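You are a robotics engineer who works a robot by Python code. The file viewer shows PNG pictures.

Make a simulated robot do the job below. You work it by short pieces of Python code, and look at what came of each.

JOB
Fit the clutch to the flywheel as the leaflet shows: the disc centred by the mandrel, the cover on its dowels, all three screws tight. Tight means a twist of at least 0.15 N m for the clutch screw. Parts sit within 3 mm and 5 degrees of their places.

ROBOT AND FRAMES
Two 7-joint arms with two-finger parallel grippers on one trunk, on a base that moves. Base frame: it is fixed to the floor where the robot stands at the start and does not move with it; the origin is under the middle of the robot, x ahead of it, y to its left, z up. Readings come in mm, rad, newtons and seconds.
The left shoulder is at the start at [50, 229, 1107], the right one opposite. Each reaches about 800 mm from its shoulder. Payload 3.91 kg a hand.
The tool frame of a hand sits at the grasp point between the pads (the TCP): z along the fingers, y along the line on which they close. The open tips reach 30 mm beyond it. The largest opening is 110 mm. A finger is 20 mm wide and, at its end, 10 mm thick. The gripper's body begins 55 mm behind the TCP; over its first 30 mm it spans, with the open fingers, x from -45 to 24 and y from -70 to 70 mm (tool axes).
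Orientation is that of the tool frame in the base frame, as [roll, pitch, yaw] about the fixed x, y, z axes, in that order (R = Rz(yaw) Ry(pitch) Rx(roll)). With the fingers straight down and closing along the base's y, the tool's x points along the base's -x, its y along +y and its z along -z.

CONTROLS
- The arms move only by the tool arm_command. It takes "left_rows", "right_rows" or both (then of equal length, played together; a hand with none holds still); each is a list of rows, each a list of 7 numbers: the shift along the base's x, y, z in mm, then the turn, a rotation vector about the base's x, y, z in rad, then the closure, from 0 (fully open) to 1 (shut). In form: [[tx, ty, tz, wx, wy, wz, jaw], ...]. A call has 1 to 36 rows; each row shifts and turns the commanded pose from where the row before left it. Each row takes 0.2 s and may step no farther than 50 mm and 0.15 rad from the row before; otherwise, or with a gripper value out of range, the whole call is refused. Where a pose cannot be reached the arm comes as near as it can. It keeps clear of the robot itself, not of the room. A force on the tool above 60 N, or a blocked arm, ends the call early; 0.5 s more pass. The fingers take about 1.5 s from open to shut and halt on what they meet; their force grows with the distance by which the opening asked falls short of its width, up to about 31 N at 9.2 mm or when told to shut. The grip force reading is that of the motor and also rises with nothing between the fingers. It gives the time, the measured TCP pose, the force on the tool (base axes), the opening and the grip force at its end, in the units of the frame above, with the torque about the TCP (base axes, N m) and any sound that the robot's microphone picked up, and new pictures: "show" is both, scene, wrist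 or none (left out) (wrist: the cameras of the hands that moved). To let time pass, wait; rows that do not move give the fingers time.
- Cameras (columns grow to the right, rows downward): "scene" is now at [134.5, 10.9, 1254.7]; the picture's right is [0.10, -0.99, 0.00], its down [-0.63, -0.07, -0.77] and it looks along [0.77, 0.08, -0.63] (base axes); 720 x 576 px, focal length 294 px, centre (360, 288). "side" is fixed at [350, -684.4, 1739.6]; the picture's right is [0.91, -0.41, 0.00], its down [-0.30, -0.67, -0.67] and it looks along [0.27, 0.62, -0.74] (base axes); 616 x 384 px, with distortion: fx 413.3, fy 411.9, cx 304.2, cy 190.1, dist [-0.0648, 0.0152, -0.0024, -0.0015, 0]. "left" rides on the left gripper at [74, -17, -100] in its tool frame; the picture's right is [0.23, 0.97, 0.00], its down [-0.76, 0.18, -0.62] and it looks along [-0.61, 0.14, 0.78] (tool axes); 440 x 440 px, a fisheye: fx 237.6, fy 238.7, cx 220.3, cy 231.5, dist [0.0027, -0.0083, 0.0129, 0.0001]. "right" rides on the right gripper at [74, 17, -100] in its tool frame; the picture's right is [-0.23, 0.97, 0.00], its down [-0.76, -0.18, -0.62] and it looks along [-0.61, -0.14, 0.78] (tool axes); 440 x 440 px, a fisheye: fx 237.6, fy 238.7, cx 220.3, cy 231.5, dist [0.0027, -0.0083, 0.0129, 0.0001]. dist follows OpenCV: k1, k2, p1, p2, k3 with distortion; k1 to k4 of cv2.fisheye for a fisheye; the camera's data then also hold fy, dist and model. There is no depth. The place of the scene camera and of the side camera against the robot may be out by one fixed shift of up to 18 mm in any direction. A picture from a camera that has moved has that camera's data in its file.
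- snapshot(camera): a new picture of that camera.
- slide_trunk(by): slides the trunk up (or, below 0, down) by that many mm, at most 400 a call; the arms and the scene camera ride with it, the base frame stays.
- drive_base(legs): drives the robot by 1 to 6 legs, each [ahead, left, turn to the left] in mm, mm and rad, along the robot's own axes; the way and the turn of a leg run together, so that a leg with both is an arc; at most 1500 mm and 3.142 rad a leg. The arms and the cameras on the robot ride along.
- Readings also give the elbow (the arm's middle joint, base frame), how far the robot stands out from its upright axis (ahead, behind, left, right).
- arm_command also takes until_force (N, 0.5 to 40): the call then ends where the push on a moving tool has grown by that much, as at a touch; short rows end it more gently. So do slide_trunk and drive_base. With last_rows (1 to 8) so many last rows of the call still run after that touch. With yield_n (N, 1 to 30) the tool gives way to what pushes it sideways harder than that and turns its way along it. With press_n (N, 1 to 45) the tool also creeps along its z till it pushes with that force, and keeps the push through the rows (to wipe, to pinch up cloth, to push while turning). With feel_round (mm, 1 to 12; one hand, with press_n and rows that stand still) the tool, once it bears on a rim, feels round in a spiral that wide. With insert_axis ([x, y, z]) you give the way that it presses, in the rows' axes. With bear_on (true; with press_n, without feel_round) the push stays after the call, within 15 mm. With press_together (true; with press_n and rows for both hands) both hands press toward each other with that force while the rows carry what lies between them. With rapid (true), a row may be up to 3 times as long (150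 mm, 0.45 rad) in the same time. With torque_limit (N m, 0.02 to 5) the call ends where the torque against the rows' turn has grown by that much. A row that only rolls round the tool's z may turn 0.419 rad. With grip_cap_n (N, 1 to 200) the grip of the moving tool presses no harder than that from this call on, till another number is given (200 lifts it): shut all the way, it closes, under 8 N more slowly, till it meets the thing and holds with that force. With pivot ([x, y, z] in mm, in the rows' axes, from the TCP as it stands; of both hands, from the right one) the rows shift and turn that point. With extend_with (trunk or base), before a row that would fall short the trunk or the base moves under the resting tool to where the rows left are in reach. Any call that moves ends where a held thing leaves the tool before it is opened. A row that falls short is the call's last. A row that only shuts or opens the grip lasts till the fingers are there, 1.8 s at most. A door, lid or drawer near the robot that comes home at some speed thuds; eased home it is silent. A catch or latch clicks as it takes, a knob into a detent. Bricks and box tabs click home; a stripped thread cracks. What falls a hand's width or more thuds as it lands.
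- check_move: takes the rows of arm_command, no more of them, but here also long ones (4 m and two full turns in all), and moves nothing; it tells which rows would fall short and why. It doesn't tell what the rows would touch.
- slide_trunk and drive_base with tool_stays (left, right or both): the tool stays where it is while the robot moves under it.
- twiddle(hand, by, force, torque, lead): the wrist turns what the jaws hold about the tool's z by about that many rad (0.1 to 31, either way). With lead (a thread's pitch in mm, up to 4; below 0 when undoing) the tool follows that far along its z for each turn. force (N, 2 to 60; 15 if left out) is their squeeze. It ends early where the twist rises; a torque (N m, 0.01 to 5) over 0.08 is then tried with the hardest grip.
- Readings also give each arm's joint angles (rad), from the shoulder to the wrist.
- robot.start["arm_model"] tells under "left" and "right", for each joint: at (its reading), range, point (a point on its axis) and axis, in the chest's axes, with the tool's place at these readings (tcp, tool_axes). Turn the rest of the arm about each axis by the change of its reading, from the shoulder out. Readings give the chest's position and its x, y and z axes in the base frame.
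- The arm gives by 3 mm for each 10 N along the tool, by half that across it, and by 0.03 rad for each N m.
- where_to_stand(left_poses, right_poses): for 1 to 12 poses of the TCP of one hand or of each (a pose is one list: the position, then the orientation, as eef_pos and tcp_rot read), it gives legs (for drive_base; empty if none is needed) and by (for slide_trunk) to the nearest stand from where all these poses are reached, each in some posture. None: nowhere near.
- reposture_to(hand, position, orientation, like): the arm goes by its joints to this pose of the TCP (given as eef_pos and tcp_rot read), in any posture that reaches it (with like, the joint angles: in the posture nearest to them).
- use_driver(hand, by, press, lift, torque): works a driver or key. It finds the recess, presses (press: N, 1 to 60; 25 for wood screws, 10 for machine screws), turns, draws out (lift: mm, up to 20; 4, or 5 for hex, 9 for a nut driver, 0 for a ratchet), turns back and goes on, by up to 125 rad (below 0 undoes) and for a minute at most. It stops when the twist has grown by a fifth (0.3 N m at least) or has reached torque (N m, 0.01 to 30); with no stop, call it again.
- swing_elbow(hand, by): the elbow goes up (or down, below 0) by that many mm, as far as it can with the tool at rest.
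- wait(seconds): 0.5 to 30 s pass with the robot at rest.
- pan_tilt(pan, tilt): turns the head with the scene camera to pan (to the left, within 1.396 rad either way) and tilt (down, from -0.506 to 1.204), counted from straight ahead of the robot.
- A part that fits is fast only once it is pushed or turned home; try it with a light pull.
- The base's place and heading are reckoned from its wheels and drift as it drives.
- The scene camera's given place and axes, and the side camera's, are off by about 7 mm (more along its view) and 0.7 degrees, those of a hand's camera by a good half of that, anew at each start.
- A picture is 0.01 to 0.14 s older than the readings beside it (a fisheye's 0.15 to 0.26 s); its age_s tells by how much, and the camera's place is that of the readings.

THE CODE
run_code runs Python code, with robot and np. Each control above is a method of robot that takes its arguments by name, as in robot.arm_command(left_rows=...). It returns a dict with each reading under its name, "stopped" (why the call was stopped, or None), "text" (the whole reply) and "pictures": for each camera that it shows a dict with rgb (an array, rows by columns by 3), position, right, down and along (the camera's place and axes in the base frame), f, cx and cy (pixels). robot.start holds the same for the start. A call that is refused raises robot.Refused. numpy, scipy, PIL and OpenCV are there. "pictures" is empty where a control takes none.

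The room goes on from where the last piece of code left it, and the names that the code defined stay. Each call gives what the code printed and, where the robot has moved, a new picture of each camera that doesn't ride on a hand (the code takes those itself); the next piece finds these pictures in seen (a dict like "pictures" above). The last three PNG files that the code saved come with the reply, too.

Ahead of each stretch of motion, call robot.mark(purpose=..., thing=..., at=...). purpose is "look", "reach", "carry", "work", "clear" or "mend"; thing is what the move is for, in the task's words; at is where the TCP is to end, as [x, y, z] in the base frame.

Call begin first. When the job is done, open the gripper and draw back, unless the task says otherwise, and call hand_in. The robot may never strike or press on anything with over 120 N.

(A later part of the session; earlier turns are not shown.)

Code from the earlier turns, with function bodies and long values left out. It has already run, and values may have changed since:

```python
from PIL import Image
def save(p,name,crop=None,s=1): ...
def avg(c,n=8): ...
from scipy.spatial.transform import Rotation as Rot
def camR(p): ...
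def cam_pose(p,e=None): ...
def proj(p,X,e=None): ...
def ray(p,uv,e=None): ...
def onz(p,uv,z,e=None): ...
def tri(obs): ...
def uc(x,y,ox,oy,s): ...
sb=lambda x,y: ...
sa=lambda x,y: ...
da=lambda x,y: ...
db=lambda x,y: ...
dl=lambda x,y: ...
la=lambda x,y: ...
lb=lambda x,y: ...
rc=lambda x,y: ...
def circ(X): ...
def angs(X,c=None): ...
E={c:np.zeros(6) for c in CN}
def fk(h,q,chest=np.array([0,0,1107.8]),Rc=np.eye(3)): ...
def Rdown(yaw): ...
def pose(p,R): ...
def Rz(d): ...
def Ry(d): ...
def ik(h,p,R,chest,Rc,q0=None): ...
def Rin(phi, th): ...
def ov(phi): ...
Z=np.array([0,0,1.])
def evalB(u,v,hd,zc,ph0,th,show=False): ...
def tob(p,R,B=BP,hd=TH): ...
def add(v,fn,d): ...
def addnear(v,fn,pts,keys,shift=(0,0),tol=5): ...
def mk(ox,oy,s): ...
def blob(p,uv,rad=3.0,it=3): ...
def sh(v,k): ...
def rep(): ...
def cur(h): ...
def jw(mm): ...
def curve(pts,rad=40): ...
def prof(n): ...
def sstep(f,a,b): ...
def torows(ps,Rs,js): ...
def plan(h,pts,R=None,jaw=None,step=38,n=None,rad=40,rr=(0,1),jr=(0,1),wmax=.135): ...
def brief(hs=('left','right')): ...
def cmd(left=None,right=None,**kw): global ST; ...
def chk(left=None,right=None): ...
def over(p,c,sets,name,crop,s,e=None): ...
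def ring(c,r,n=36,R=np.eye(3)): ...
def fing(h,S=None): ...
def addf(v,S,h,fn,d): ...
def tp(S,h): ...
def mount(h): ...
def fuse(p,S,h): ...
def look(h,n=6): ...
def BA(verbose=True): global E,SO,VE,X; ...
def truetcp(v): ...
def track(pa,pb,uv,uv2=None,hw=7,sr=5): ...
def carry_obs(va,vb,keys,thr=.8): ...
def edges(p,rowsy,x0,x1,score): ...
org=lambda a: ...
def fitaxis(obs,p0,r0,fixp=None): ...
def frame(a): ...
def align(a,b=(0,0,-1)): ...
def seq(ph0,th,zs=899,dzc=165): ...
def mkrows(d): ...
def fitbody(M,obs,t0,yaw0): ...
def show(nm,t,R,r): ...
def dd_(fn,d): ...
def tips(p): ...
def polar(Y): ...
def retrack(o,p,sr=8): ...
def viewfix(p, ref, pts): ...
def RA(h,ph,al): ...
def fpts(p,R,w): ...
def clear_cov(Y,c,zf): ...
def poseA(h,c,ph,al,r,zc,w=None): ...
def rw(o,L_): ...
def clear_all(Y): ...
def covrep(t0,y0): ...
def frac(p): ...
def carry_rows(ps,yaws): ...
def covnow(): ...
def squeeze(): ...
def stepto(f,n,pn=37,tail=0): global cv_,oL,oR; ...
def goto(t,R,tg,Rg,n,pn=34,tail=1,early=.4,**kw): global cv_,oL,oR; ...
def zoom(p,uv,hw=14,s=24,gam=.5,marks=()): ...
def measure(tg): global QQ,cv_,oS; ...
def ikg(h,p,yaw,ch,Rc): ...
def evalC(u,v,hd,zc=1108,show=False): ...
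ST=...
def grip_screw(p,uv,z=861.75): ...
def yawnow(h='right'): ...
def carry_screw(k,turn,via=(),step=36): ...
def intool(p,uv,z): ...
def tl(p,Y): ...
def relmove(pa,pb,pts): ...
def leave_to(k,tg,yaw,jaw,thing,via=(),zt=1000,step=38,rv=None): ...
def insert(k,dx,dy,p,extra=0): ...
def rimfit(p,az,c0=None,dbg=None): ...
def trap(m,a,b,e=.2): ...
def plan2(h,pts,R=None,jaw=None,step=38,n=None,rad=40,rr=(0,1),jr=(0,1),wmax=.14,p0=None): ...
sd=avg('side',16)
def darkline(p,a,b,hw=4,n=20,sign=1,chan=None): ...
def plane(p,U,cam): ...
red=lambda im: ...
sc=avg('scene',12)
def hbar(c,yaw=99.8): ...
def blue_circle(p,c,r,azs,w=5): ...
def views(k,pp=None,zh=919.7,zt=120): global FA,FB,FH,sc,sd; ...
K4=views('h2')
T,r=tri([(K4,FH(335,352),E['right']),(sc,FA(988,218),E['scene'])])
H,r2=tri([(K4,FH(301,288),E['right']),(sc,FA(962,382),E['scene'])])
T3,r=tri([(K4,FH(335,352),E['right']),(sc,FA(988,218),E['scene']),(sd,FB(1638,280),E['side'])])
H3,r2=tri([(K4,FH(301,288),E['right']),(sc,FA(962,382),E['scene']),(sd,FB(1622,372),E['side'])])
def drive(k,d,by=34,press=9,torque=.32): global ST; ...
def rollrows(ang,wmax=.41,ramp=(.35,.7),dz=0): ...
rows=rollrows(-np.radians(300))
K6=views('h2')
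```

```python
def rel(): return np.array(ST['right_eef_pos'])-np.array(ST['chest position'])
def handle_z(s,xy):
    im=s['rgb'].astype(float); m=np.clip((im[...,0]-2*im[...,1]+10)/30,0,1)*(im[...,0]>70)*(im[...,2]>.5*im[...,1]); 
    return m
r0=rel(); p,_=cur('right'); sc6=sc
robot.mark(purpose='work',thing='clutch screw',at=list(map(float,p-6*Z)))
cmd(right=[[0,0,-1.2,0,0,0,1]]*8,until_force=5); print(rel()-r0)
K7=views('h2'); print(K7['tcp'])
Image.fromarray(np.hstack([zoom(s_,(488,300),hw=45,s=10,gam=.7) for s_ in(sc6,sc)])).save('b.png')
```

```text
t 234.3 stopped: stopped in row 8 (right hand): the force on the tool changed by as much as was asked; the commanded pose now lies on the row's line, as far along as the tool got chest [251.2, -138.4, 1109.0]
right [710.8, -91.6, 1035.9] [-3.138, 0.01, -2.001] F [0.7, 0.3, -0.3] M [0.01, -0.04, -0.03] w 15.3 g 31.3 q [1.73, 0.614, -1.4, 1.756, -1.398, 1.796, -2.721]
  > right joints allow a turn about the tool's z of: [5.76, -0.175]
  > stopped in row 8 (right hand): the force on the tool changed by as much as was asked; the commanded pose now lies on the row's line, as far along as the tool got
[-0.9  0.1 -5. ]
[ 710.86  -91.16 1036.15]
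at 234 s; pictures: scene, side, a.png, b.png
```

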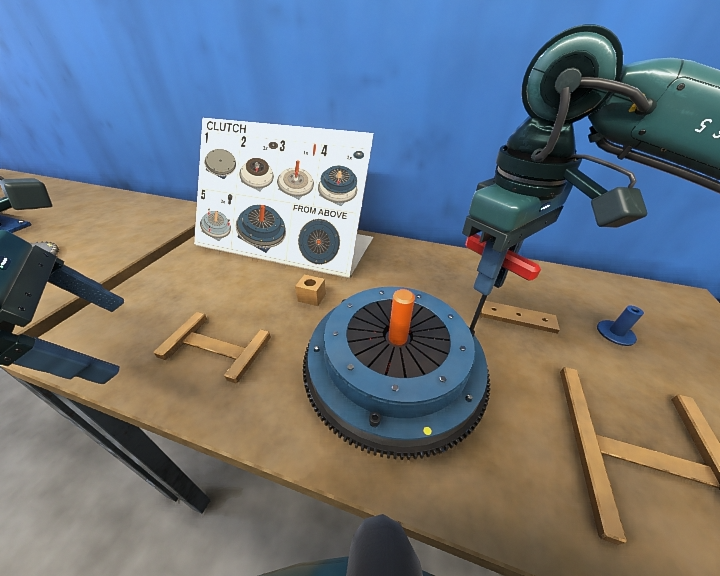

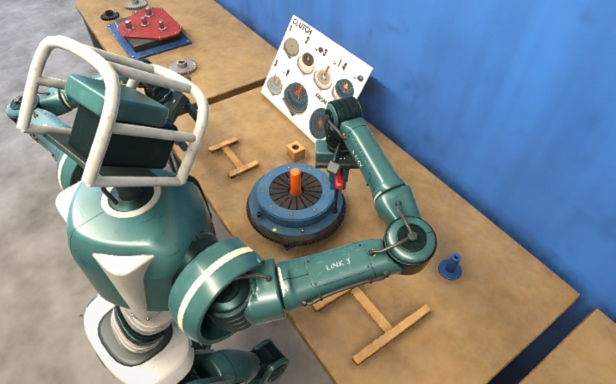

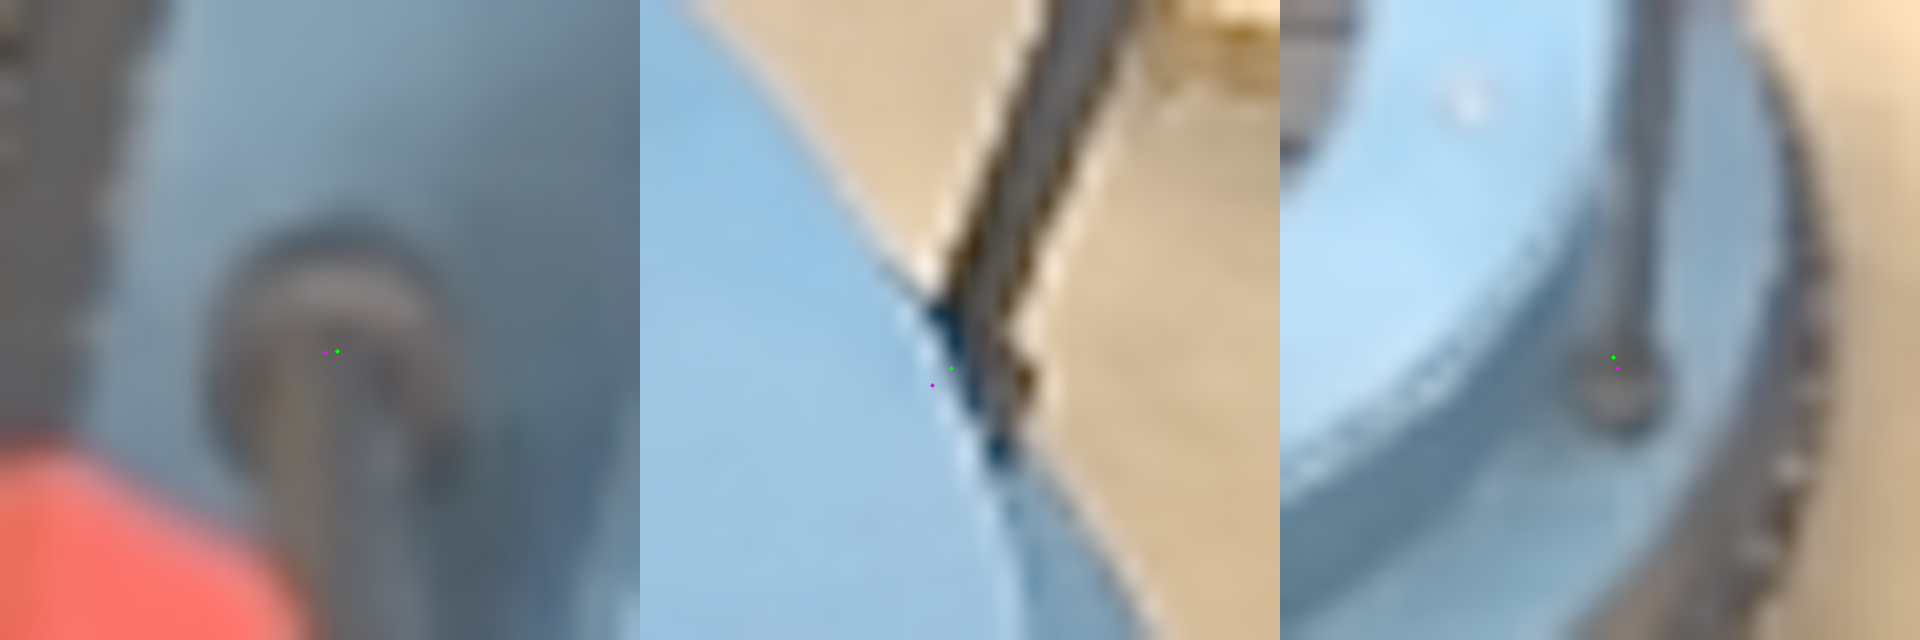

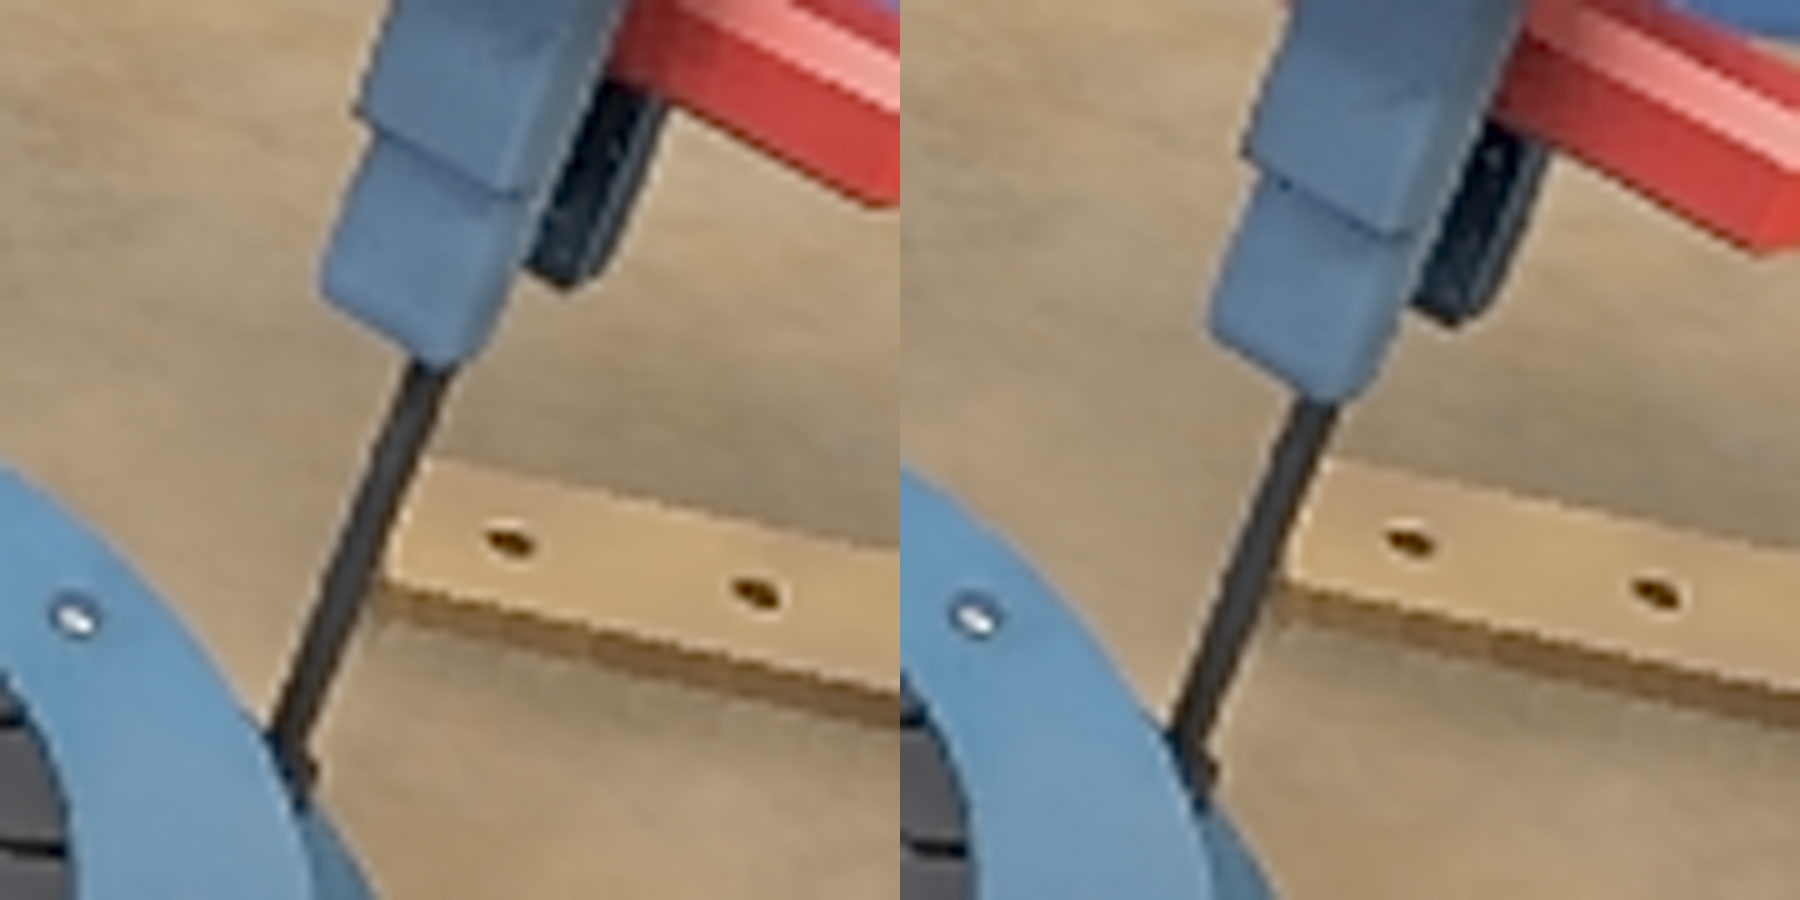

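```python
r0=rel(); p,_=cur('right'); sc7=sc
rows=rollrows(np.radians(300),wmax=.3); print(len(rows))
robot.mark(purpose='work',thing='clutch screw',at=list(map(float,p-1*Z)))
cmd(right=rows,press_n=6,torque_limit=.25); print(rel()-r0)
K8=views('h2'); print(K8['tcp'])
Image.fromarray(np.hstack([zoom(s_,(488,300),hw=45,s=10,gam=.7) for s_ in(sc7,sc)])).save('b.png')
```

```text
20
t 238.7 stopped: None chest [250.8, -138.5, 1109.1]
right [710.5, -91.9, 1034.9] [-3.127, -0.002, -0.952] F [-0.8, -1.2, 6.1] M [-0.02, 0.06, 0.0] w 15.3 g 30.7 q [1.902, 0.623, -1.625, 1.763, -1.293, 1.649, 2.482]
  > right joints allow a turn about the tool's z of: [0.524, -5.411]
[ 0.1 -0.2 -1.1]
[ 710.6   -91.65 1034.63]
at 239 s; pictures: scene, side, a.png, b.png
```

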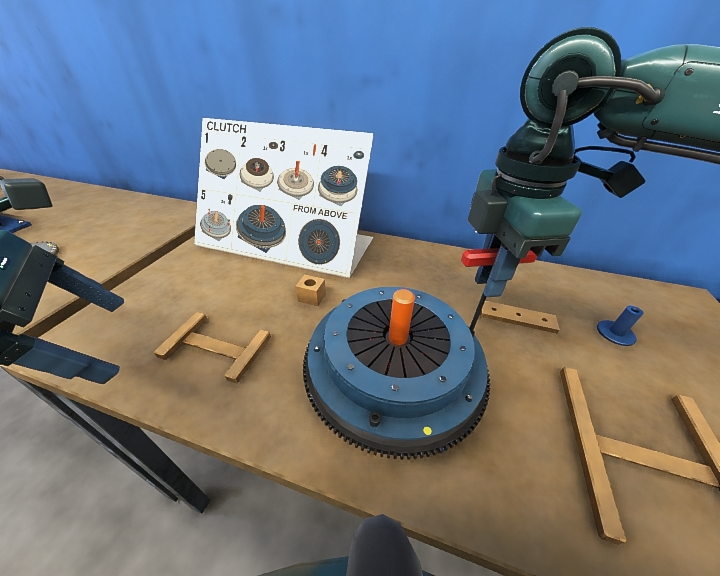

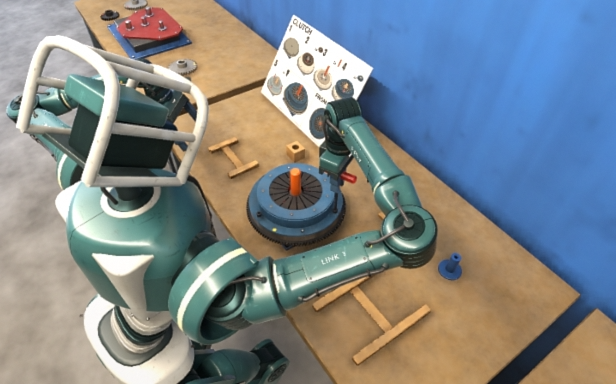

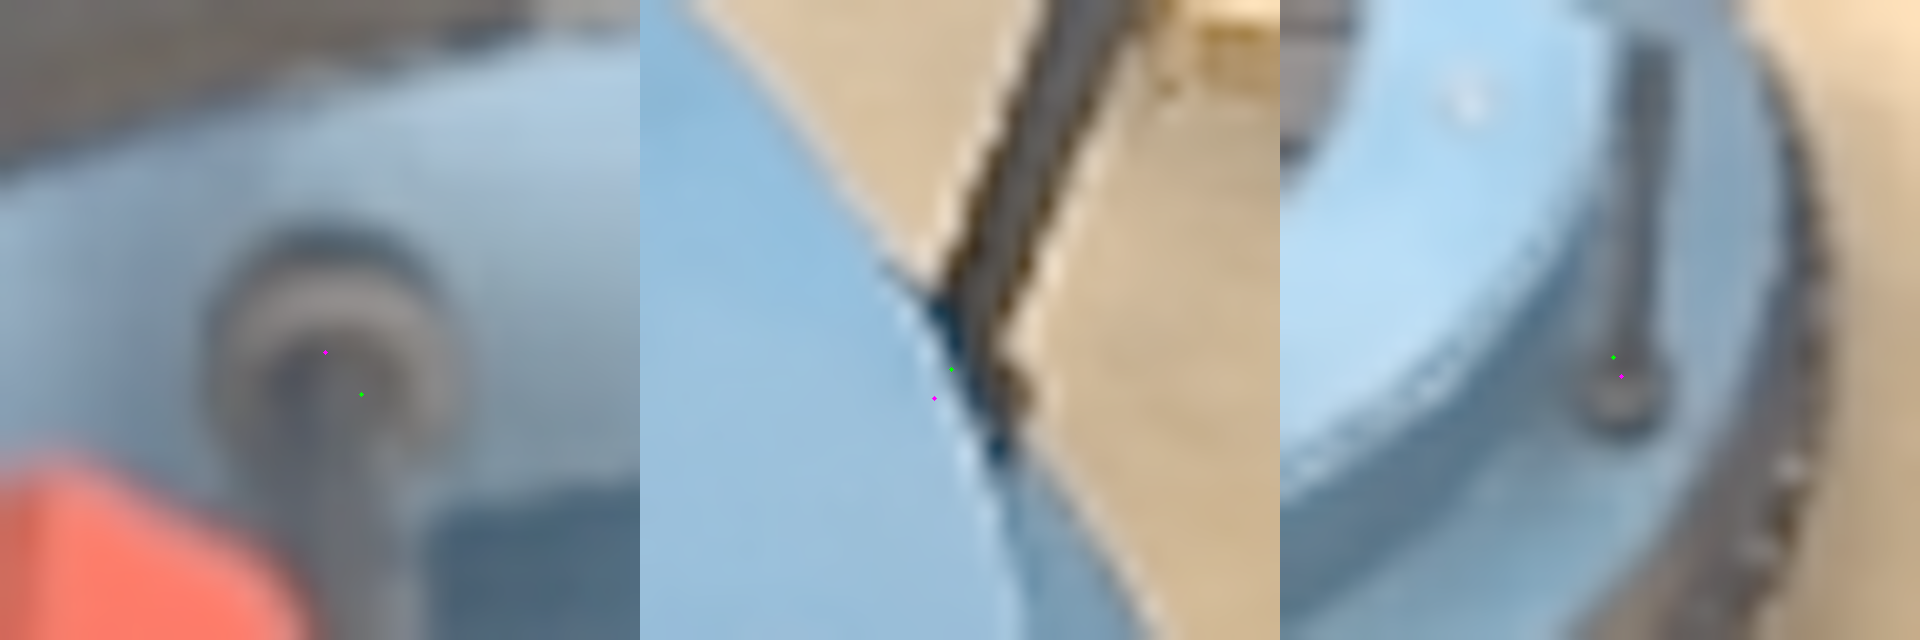

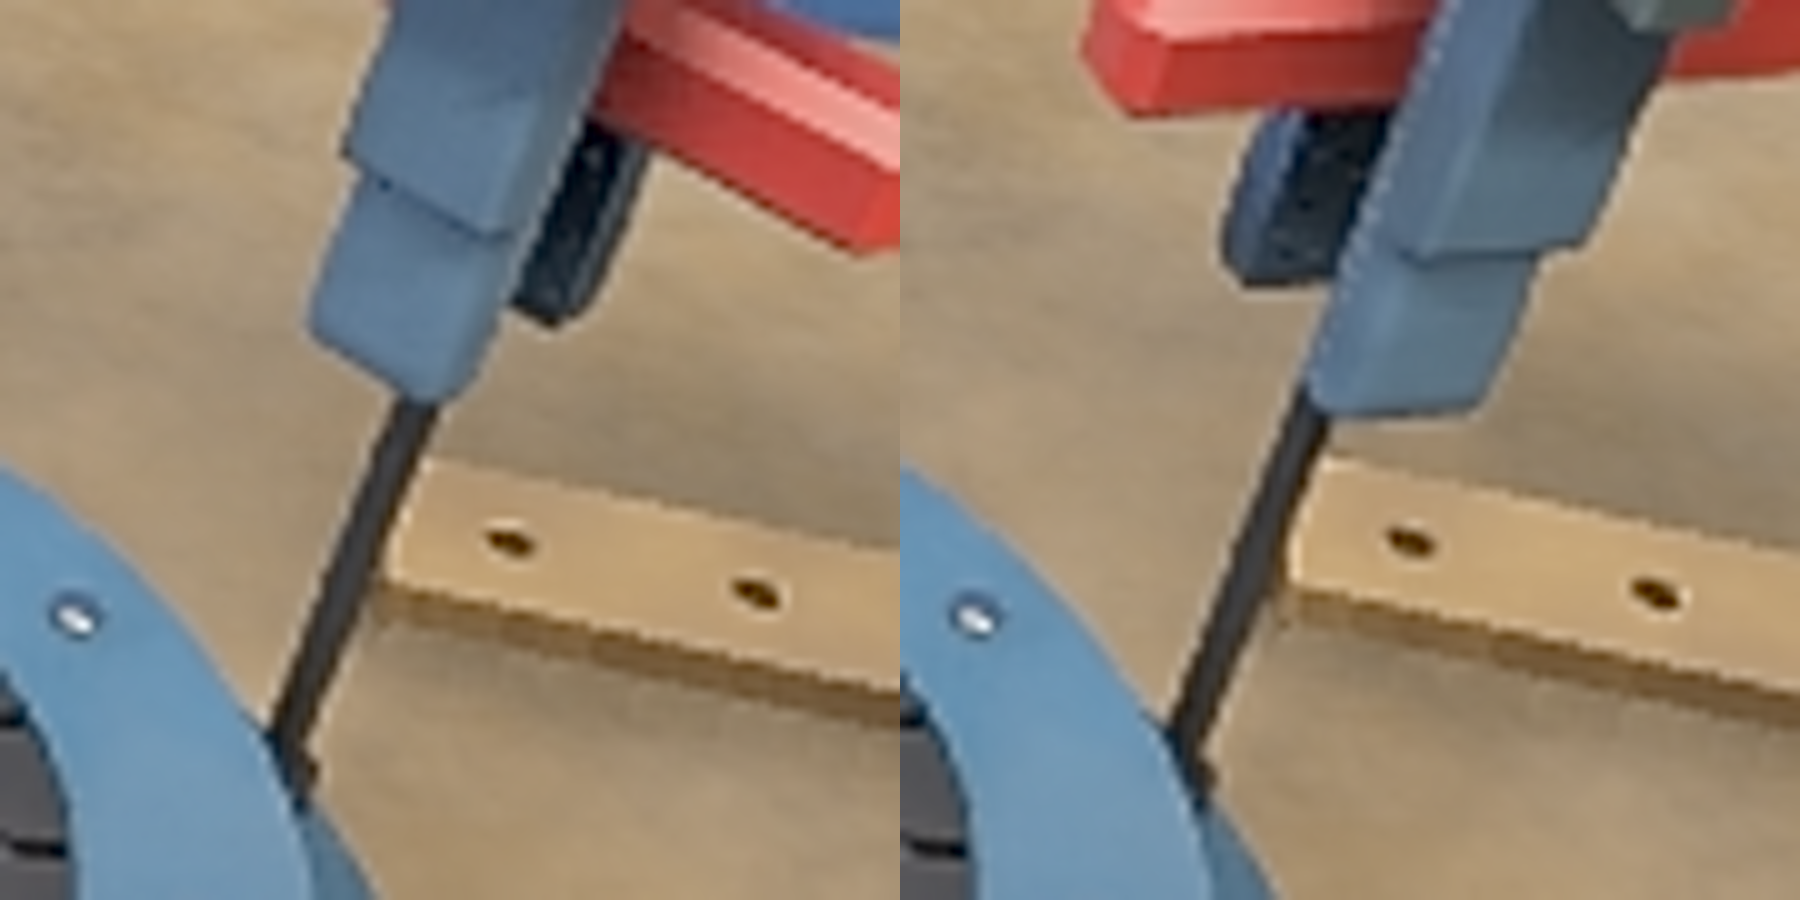

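```python
AX=np.array(rows[5][3:6]); AX/=np.linalg.norm(AX); print(AX*1000)
def roll(ang,wmax=.41,up=(.35,.7),dn=(.7,.35)):
    n=max(0,int(np.ceil(abs(ang)/wmax-sum(up)-sum(dn)))); w=np.r_[up,np.ones(n),dn]; w=w/w.sum()
    return [[0,0,0,*map(float,AX*ang*x),1] for x in w]
def stroke(deg=303,fw=None,wmax=.3,lim=.22,lift=8.5,low=4.5):
    r0=rel(); p,_=cur('right')
    robot.mark(purpose='work',thing='clutch screw',at=list(map(float,p-1*Z)))
    cmd(right=[[0,0,lift*a,0,0,0,1] for a in(.45,.45,.1)]+roll(-np.radians(deg))+[[0,0,-low/2,0,0,0,1]]*2)
    if ST['stopped']: return False
    cmd(right=roll(np.radians(deg if fw is None else fw),wmax,up=(.05,.15,.4,.7)),press_n=6,torque_limit=lim); print('dz',rel()-r0)
    return ST['stopped'] is None
sc8=sc
stroke()
K9=views('h2'); print(K9['tcp'])
Image.fromarray(np.hstack([zoom(s_,(488,300),hw=45,s=10,gam=.7) for s_ in(sc8,sc)])).save('b.png')
```

```text
[   7.44    7.59 -999.94]
t 243.0 stopped: None chest [251.3, -138.4, 1109.4]
right [711.7, -91.8, 1036.6] [-3.139, 0.006, -1.948] F [-0.2, 0.2, -0.5] M [0.02, 0.09, -0.02] w 15.3 g 31.1 q [1.731, 0.614, -1.403, 1.752, -1.393, 1.796, -2.779]
  > right joints allow a turn about the tool's z of: [6.109, -0.175]
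t 247.8 stopped: None chest [250.8, -138.4, 1109.5]
right [711.2, -92.6, 1033.2] [-3.133, 0.01, -0.948] F [-0.9, 0.9, 6.1] M [0.09, 0.12, 0.0] w 15.3 g 31.1 q [1.897, 0.628, -1.625, 1.756, -1.286, 1.646, 2.468]
  > right joints allow a turn about the tool's z of: [0.524, -5.411]
dz [ 0.7 -0.8 -2.1]
[ 711.28  -92.16 1033.76]
at 248 s; pictures: scene, side, a.png, b.png
```

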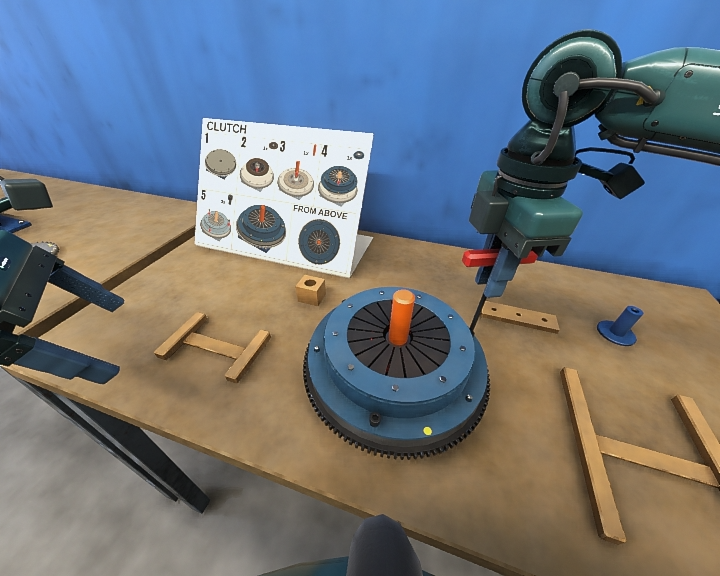

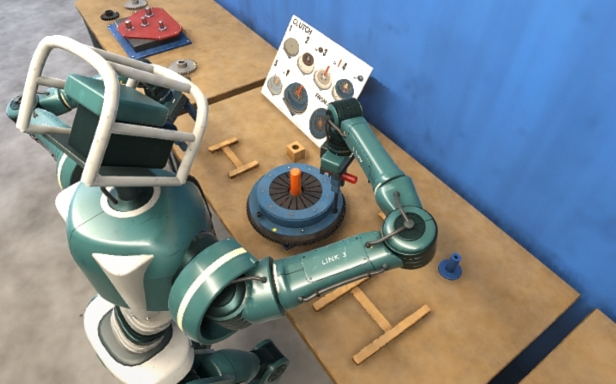

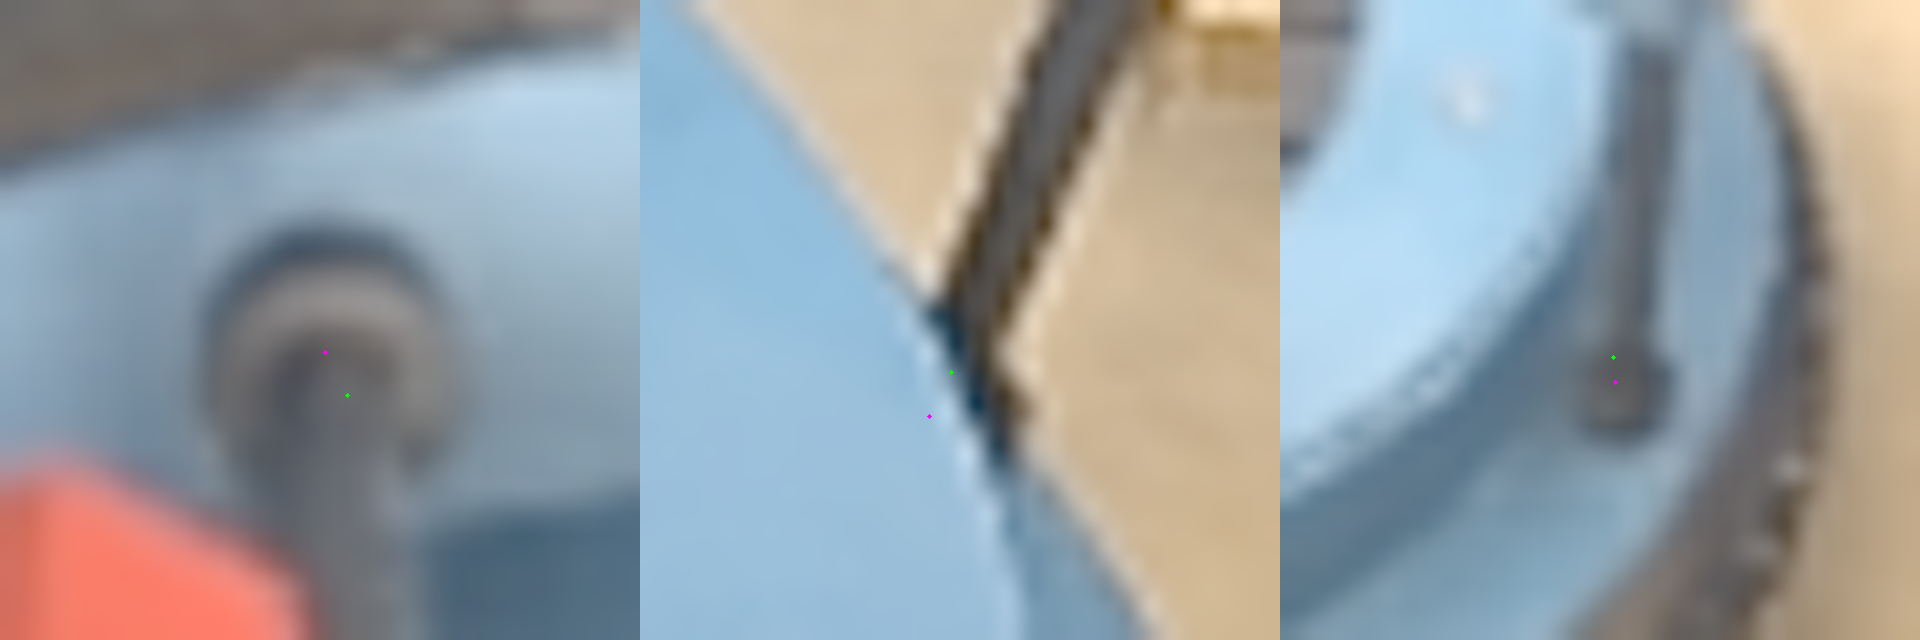

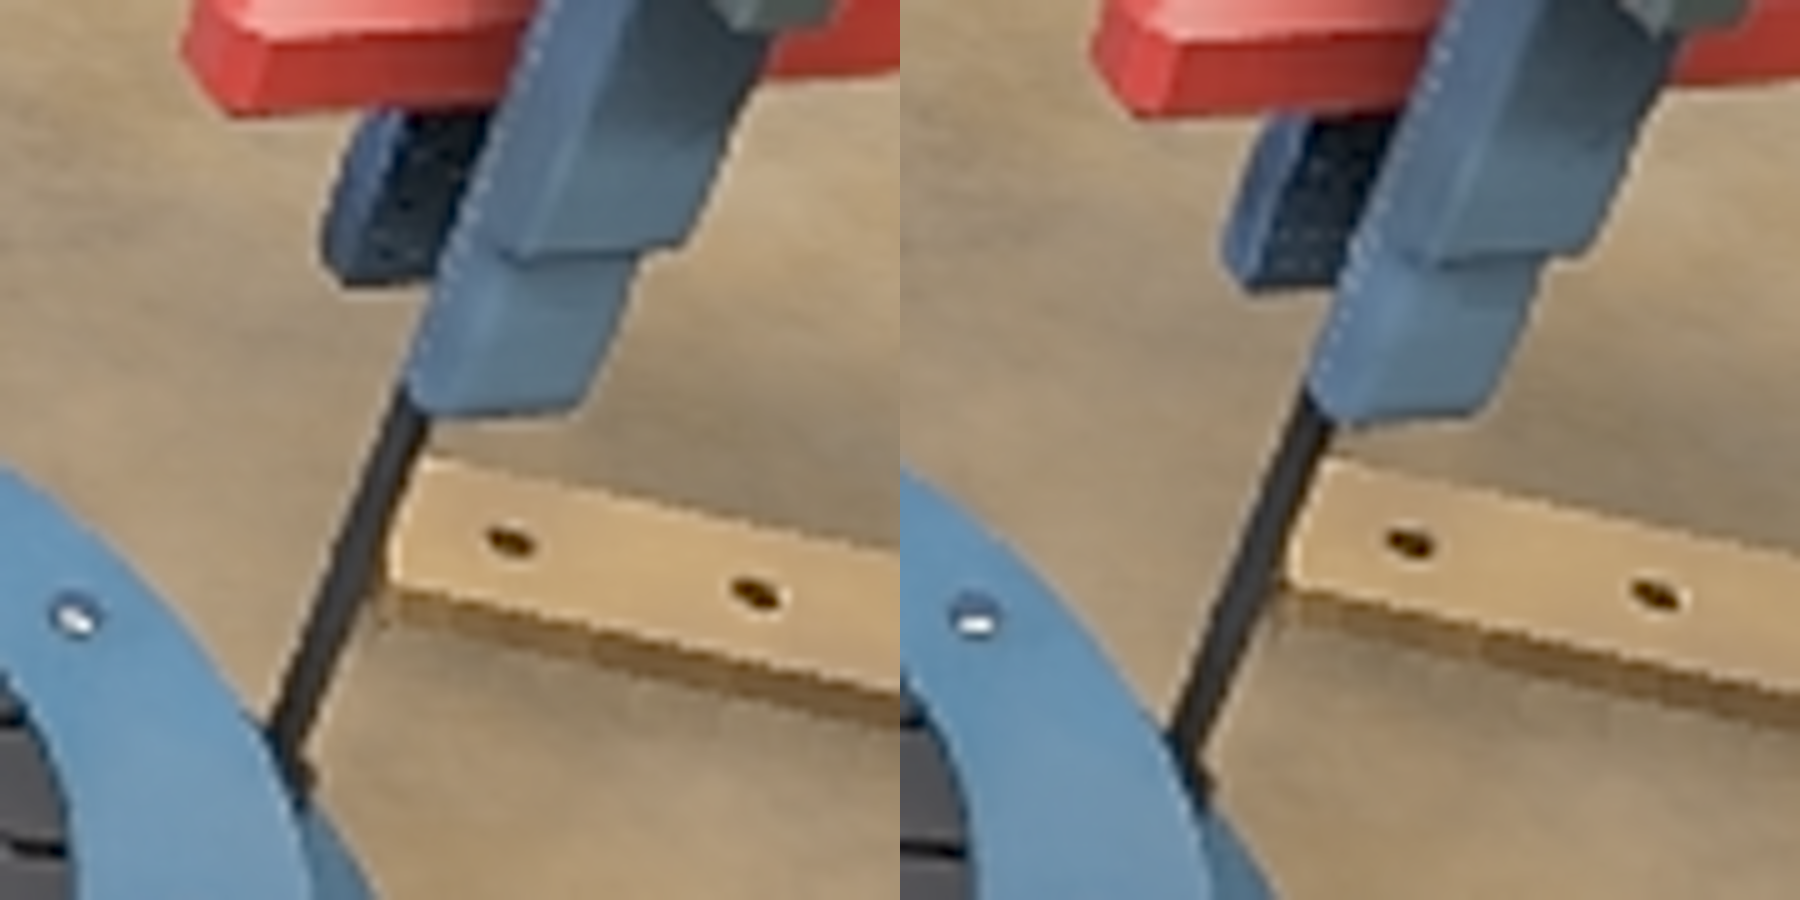

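```python
def ftip():
    M=np.array(ST['right_wrist_torque']); return np.array([-M[1],M[0],0])/.12
def stroke(deg=303,fw=None,wmax=.3,lim=.22,lift=8.5,low=4.5,gain=.45):
    r0=rel(); p,_=cur('right'); c=gain*ftip()
    robot.mark(purpose='work',thing='clutch screw',at=list(map(float,p-1*Z)))
    cmd(right=[[float(c[0]*a),float(c[1]*a),lift*a,0,0,0,1] for a in(.45,.45,.1)]+roll(-np.radians(deg))+[[0,0,-low/2,0,0,0,1]]*2)
    if ST['stopped']: return False
    cmd(right=roll(np.radians(deg if fw is None else fw),wmax,up=(.05,.15,.4,.7)),press_n=6,torque_limit=lim); print('dz',rel()-r0)
    return ST['stopped'] is None
sc8=sc
stroke(wmax=.22)
K10=views('h2'); print(K10['tcp'])
```

```text
t 252.0 stopped: None chest [251.3, -138.4, 1109.6]
right [710.2, -92.4, 1033.6] [-3.138, 0.008, -1.95] F [-0.2, 0.3, -1.3] M [0.01, 0.0, -0.01] w 15.3 g 31.1 q [1.744, 0.618, -1.426, 1.758, -1.388, 1.777, -2.779]
  > right joints allow a turn about the tool's z of: [6.109, -0.175]
t 258.0 stopped: None chest [251.2, -137.9, 1109.6]
right [710.7, -91.3, 1032.9] [-3.132, -0.004, -0.951] F [-0.8, -0.2, 6.0] M [-0.08, 0.01, 0.01] w 15.3 g 31.1 q [1.923, 0.62, -1.662, 1.759, -1.278, 1.627, 2.473]
  > right joints allow a turn about the tool's z of: [0.524, -5.411]
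dz [-0.9  0.8 -0.4]
[ 710.44  -90.95 1033.16]
at 258 s; pictures: scene, side, a.png
```

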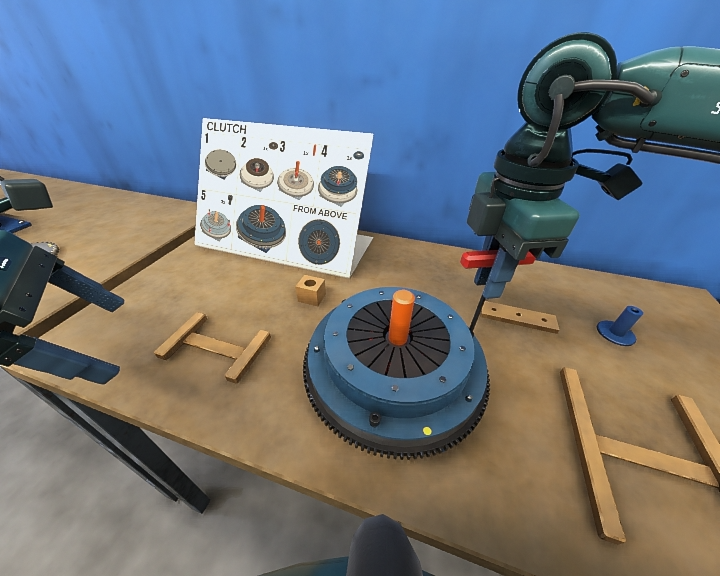

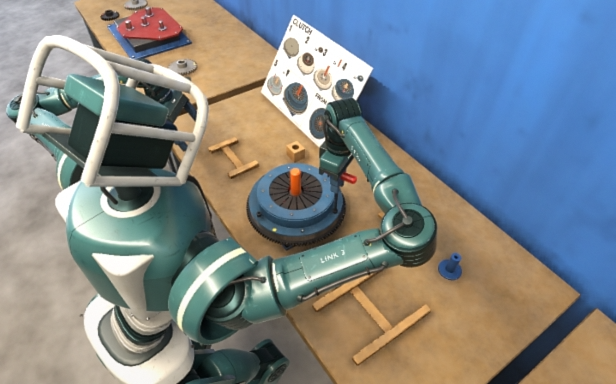

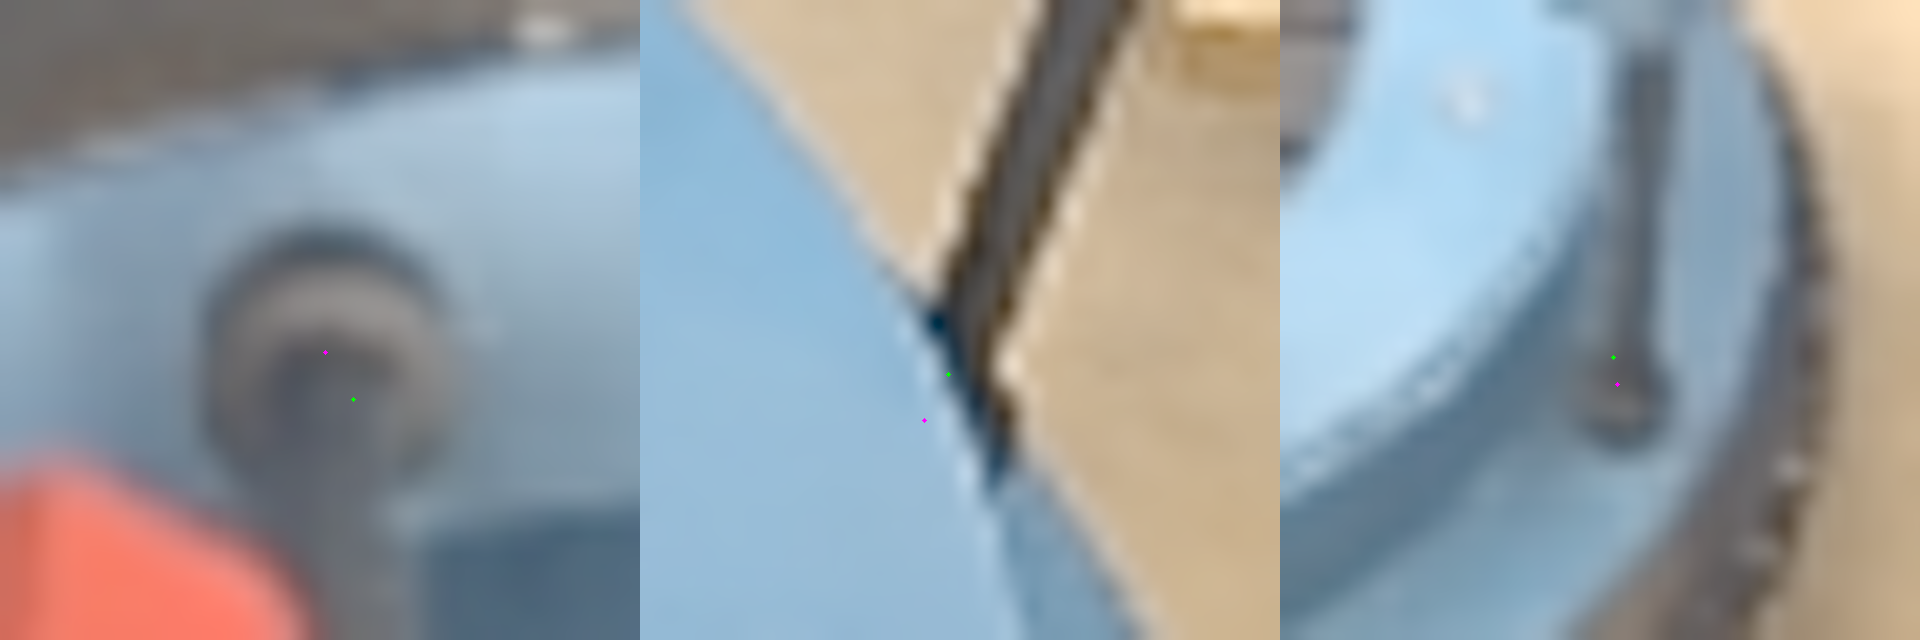

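```python
stroke(wmax=.17,lift=9.5,gain=.3)
K11=views('h2'); print(K11['tcp'])
```

```text
t 262.3 stopped: None chest [251.6, -137.9, 1109.1]
right [710.0, -90.5, 1035.9] [-3.138, 0.006, -1.947] F [0.0, 0.1, -0.3] M [-0.02, -0.05, 0.02] w 15.3 g 30.8 q [1.714, 0.609, -1.382, 1.754, -1.408, 1.81, -2.773]
  > right joints allow a turn about the tool's z of: [6.109, -0.175]
t 269.7 stopped: None chest [251.2, -138.0, 1109.1]
right [709.4, -93.0, 1032.0] [-3.123, -0.001, -0.95] F [1.3, -1.1, 6.0] M [-0.07, -0.1, 0.0] w 15.3 g 30.8 q [1.869, 0.628, -1.592, 1.77, -1.318, 1.663, 2.489]
  > right joints allow a turn about the tool's z of: [0.524, -5.411]
dz [-1.3 -1.6 -0.4]
[ 709.42  -92.6  1031.85]
at 270 s; pictures: scene, side, a.png
```

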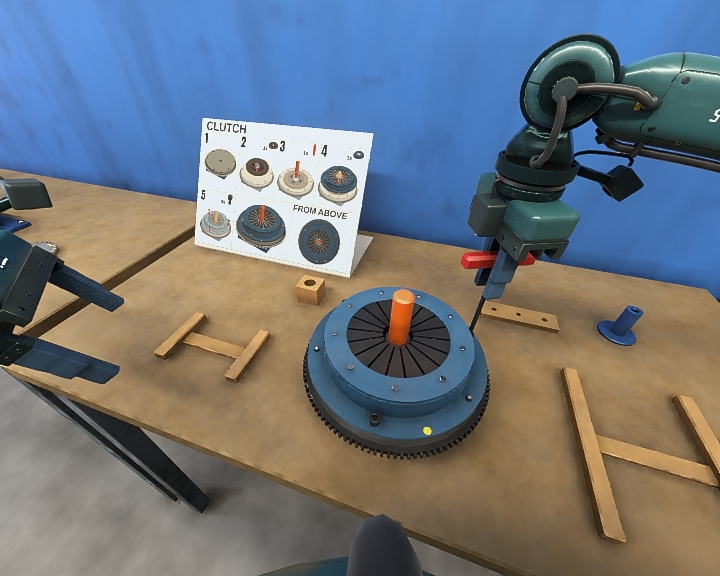

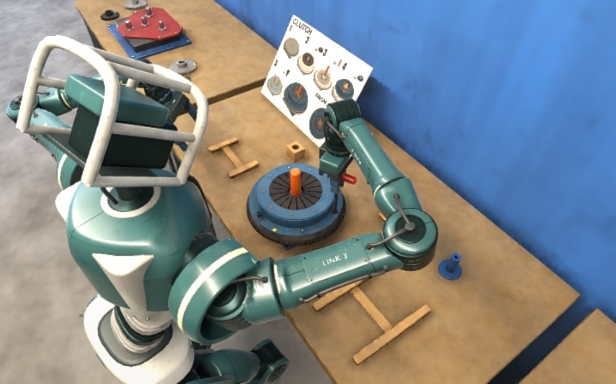

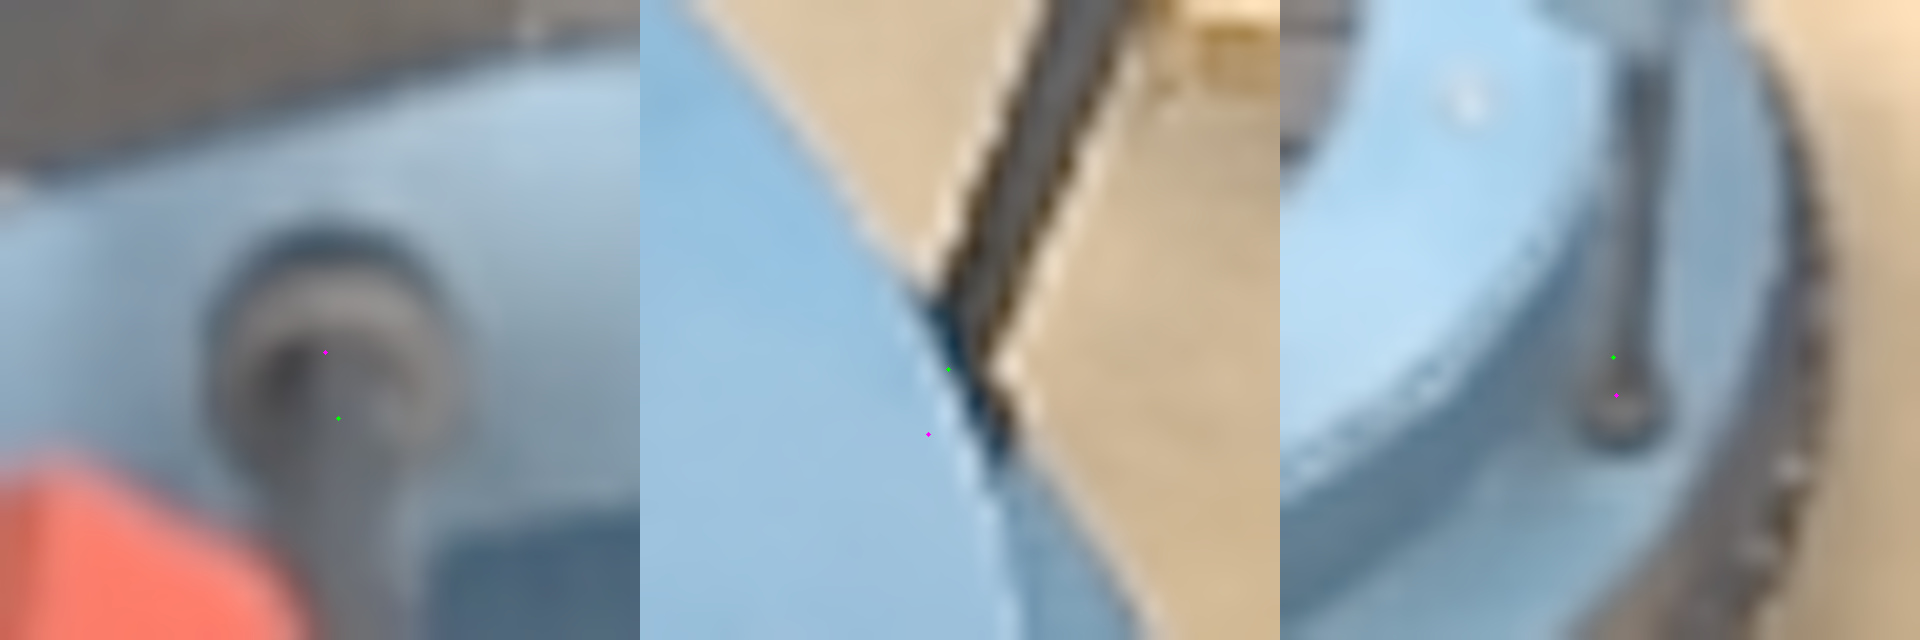

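```python
stroke(wmax=.17,lift=9.5,gain=.3)
K12=views('h2'); print(K12['tcp'])
```

```text
t 274.1 stopped: None chest [251.7, -137.8, 1109.8]
right [710.3, -91.5, 1033.8] [-3.137, 0.007, -1.945] F [-1.1, 0.0, 0.6] M [-0.03, -0.05, 0.03] w 15.3 g 30.8 q [1.716, 0.614, -1.393, 1.759, -1.407, 1.798, -2.777]
  > right joints allow a turn about the tool's z of: [6.109, -0.175]
t 276.2 stopped: stopped in row 9 (right hand): the torque grew by the amount asked; the commanded pose is now the measured one chest [251.5, -137.8, 1109.7]
right [709.4, -91.4, 1031.1] [3.135, 0.008, -2.631] F [0.0, 1.1, 0.3] M [-0.02, -0.04, -0.03] w 15.3 g 31.2 q [1.721, 0.616, -1.405, 1.759, -1.403, 1.785, -2.093]
  > right joints allow a turn about the tool's z of: [5.411, -0.873]
  > stopped in row 9 (right hand): the torque grew by the amount asked; the commanded pose is now the measured one
dz [-0.3  1.4 -1.5]
[ 710.25  -91.28 1031.9 ]
at 276 s; pictures: scene, side, a.png
```

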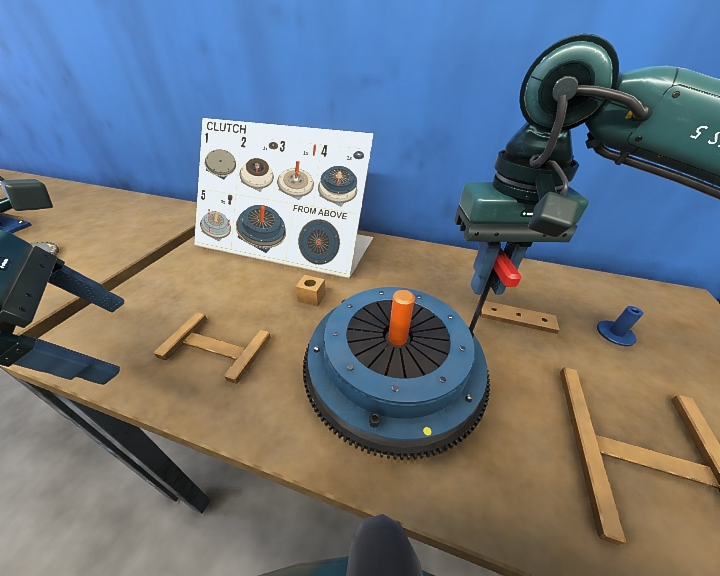

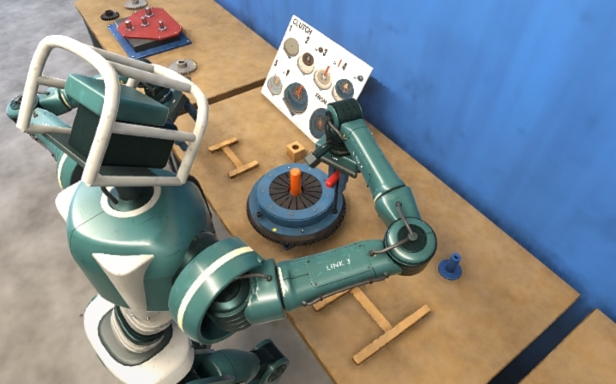

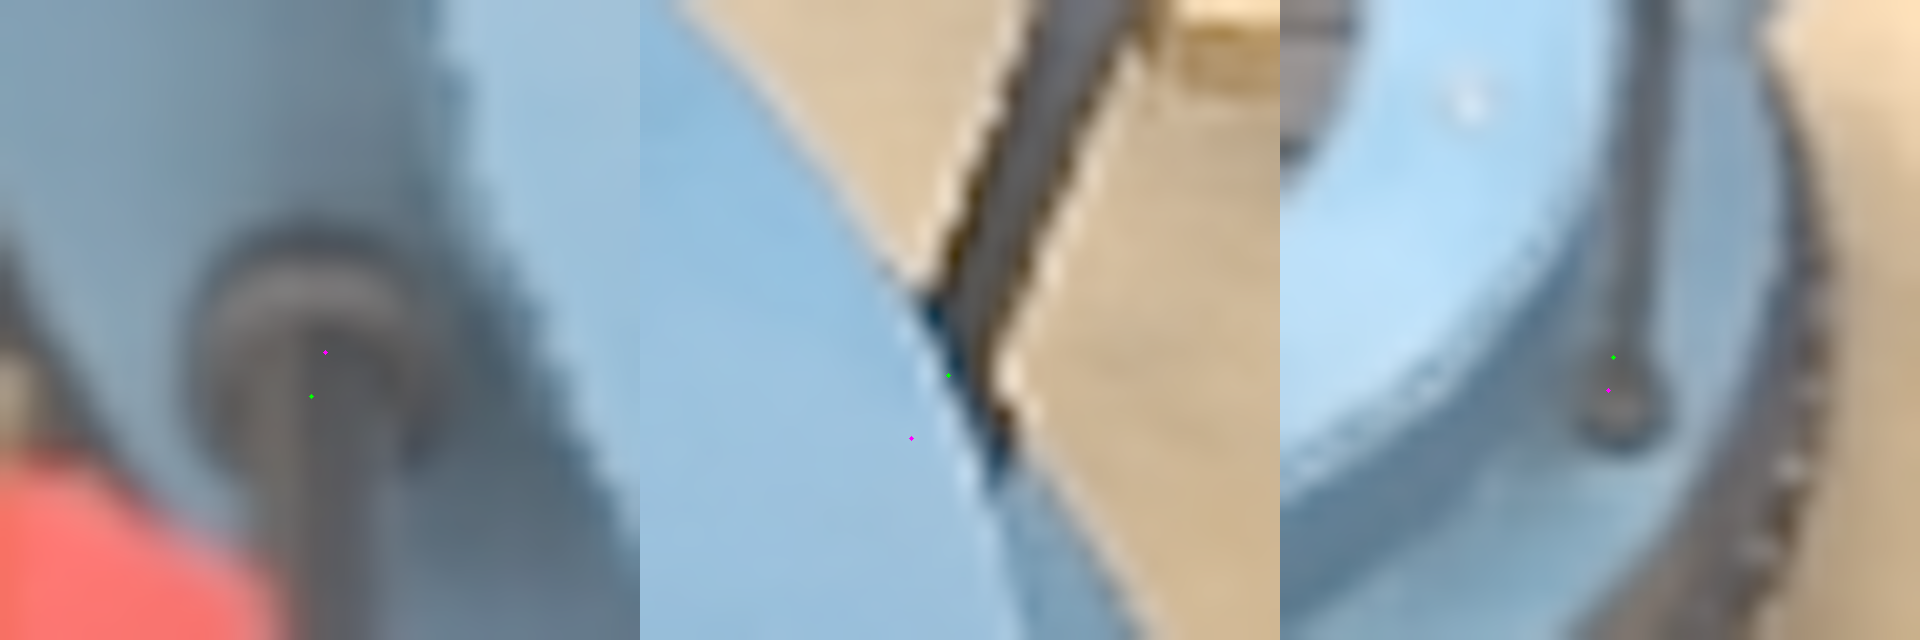

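```python
def snug(ang=.12,lim=.33,n=6):
    y0=ST['right_tcp_rot'][2]
    robot.mark(purpose='work',thing='clutch screw',at=list(map(float,cur('right')[0])))
    cmd(right=[[0,0,0,*map(float,AX*ang/n),1]]*n,press_n=6,torque_limit=lim); print('turned',y0-ST['right_tcp_rot'][2])
snug()
K13=views('h2'); print(K13['tcp'])
```

```text
t 277.7 stopped: None chest [251.1, -137.9, 1109.9]
right [709.1, -91.4, 1031.0] [3.136, 0.011, -2.749] F [0.5, -0.9, 6.3] M [-0.02, 0.04, 0.04] w 15.3 g 31.3 q [1.723, 0.616, -1.408, 1.759, -1.403, 1.784, -1.976]
  > right joints allow a turn about the tool's z of: [5.061, -1.047]
turned 0.11800000000000033
[ 709.84  -91.04 1031.66]
at 278 s; pictures: scene, side, a.png
```

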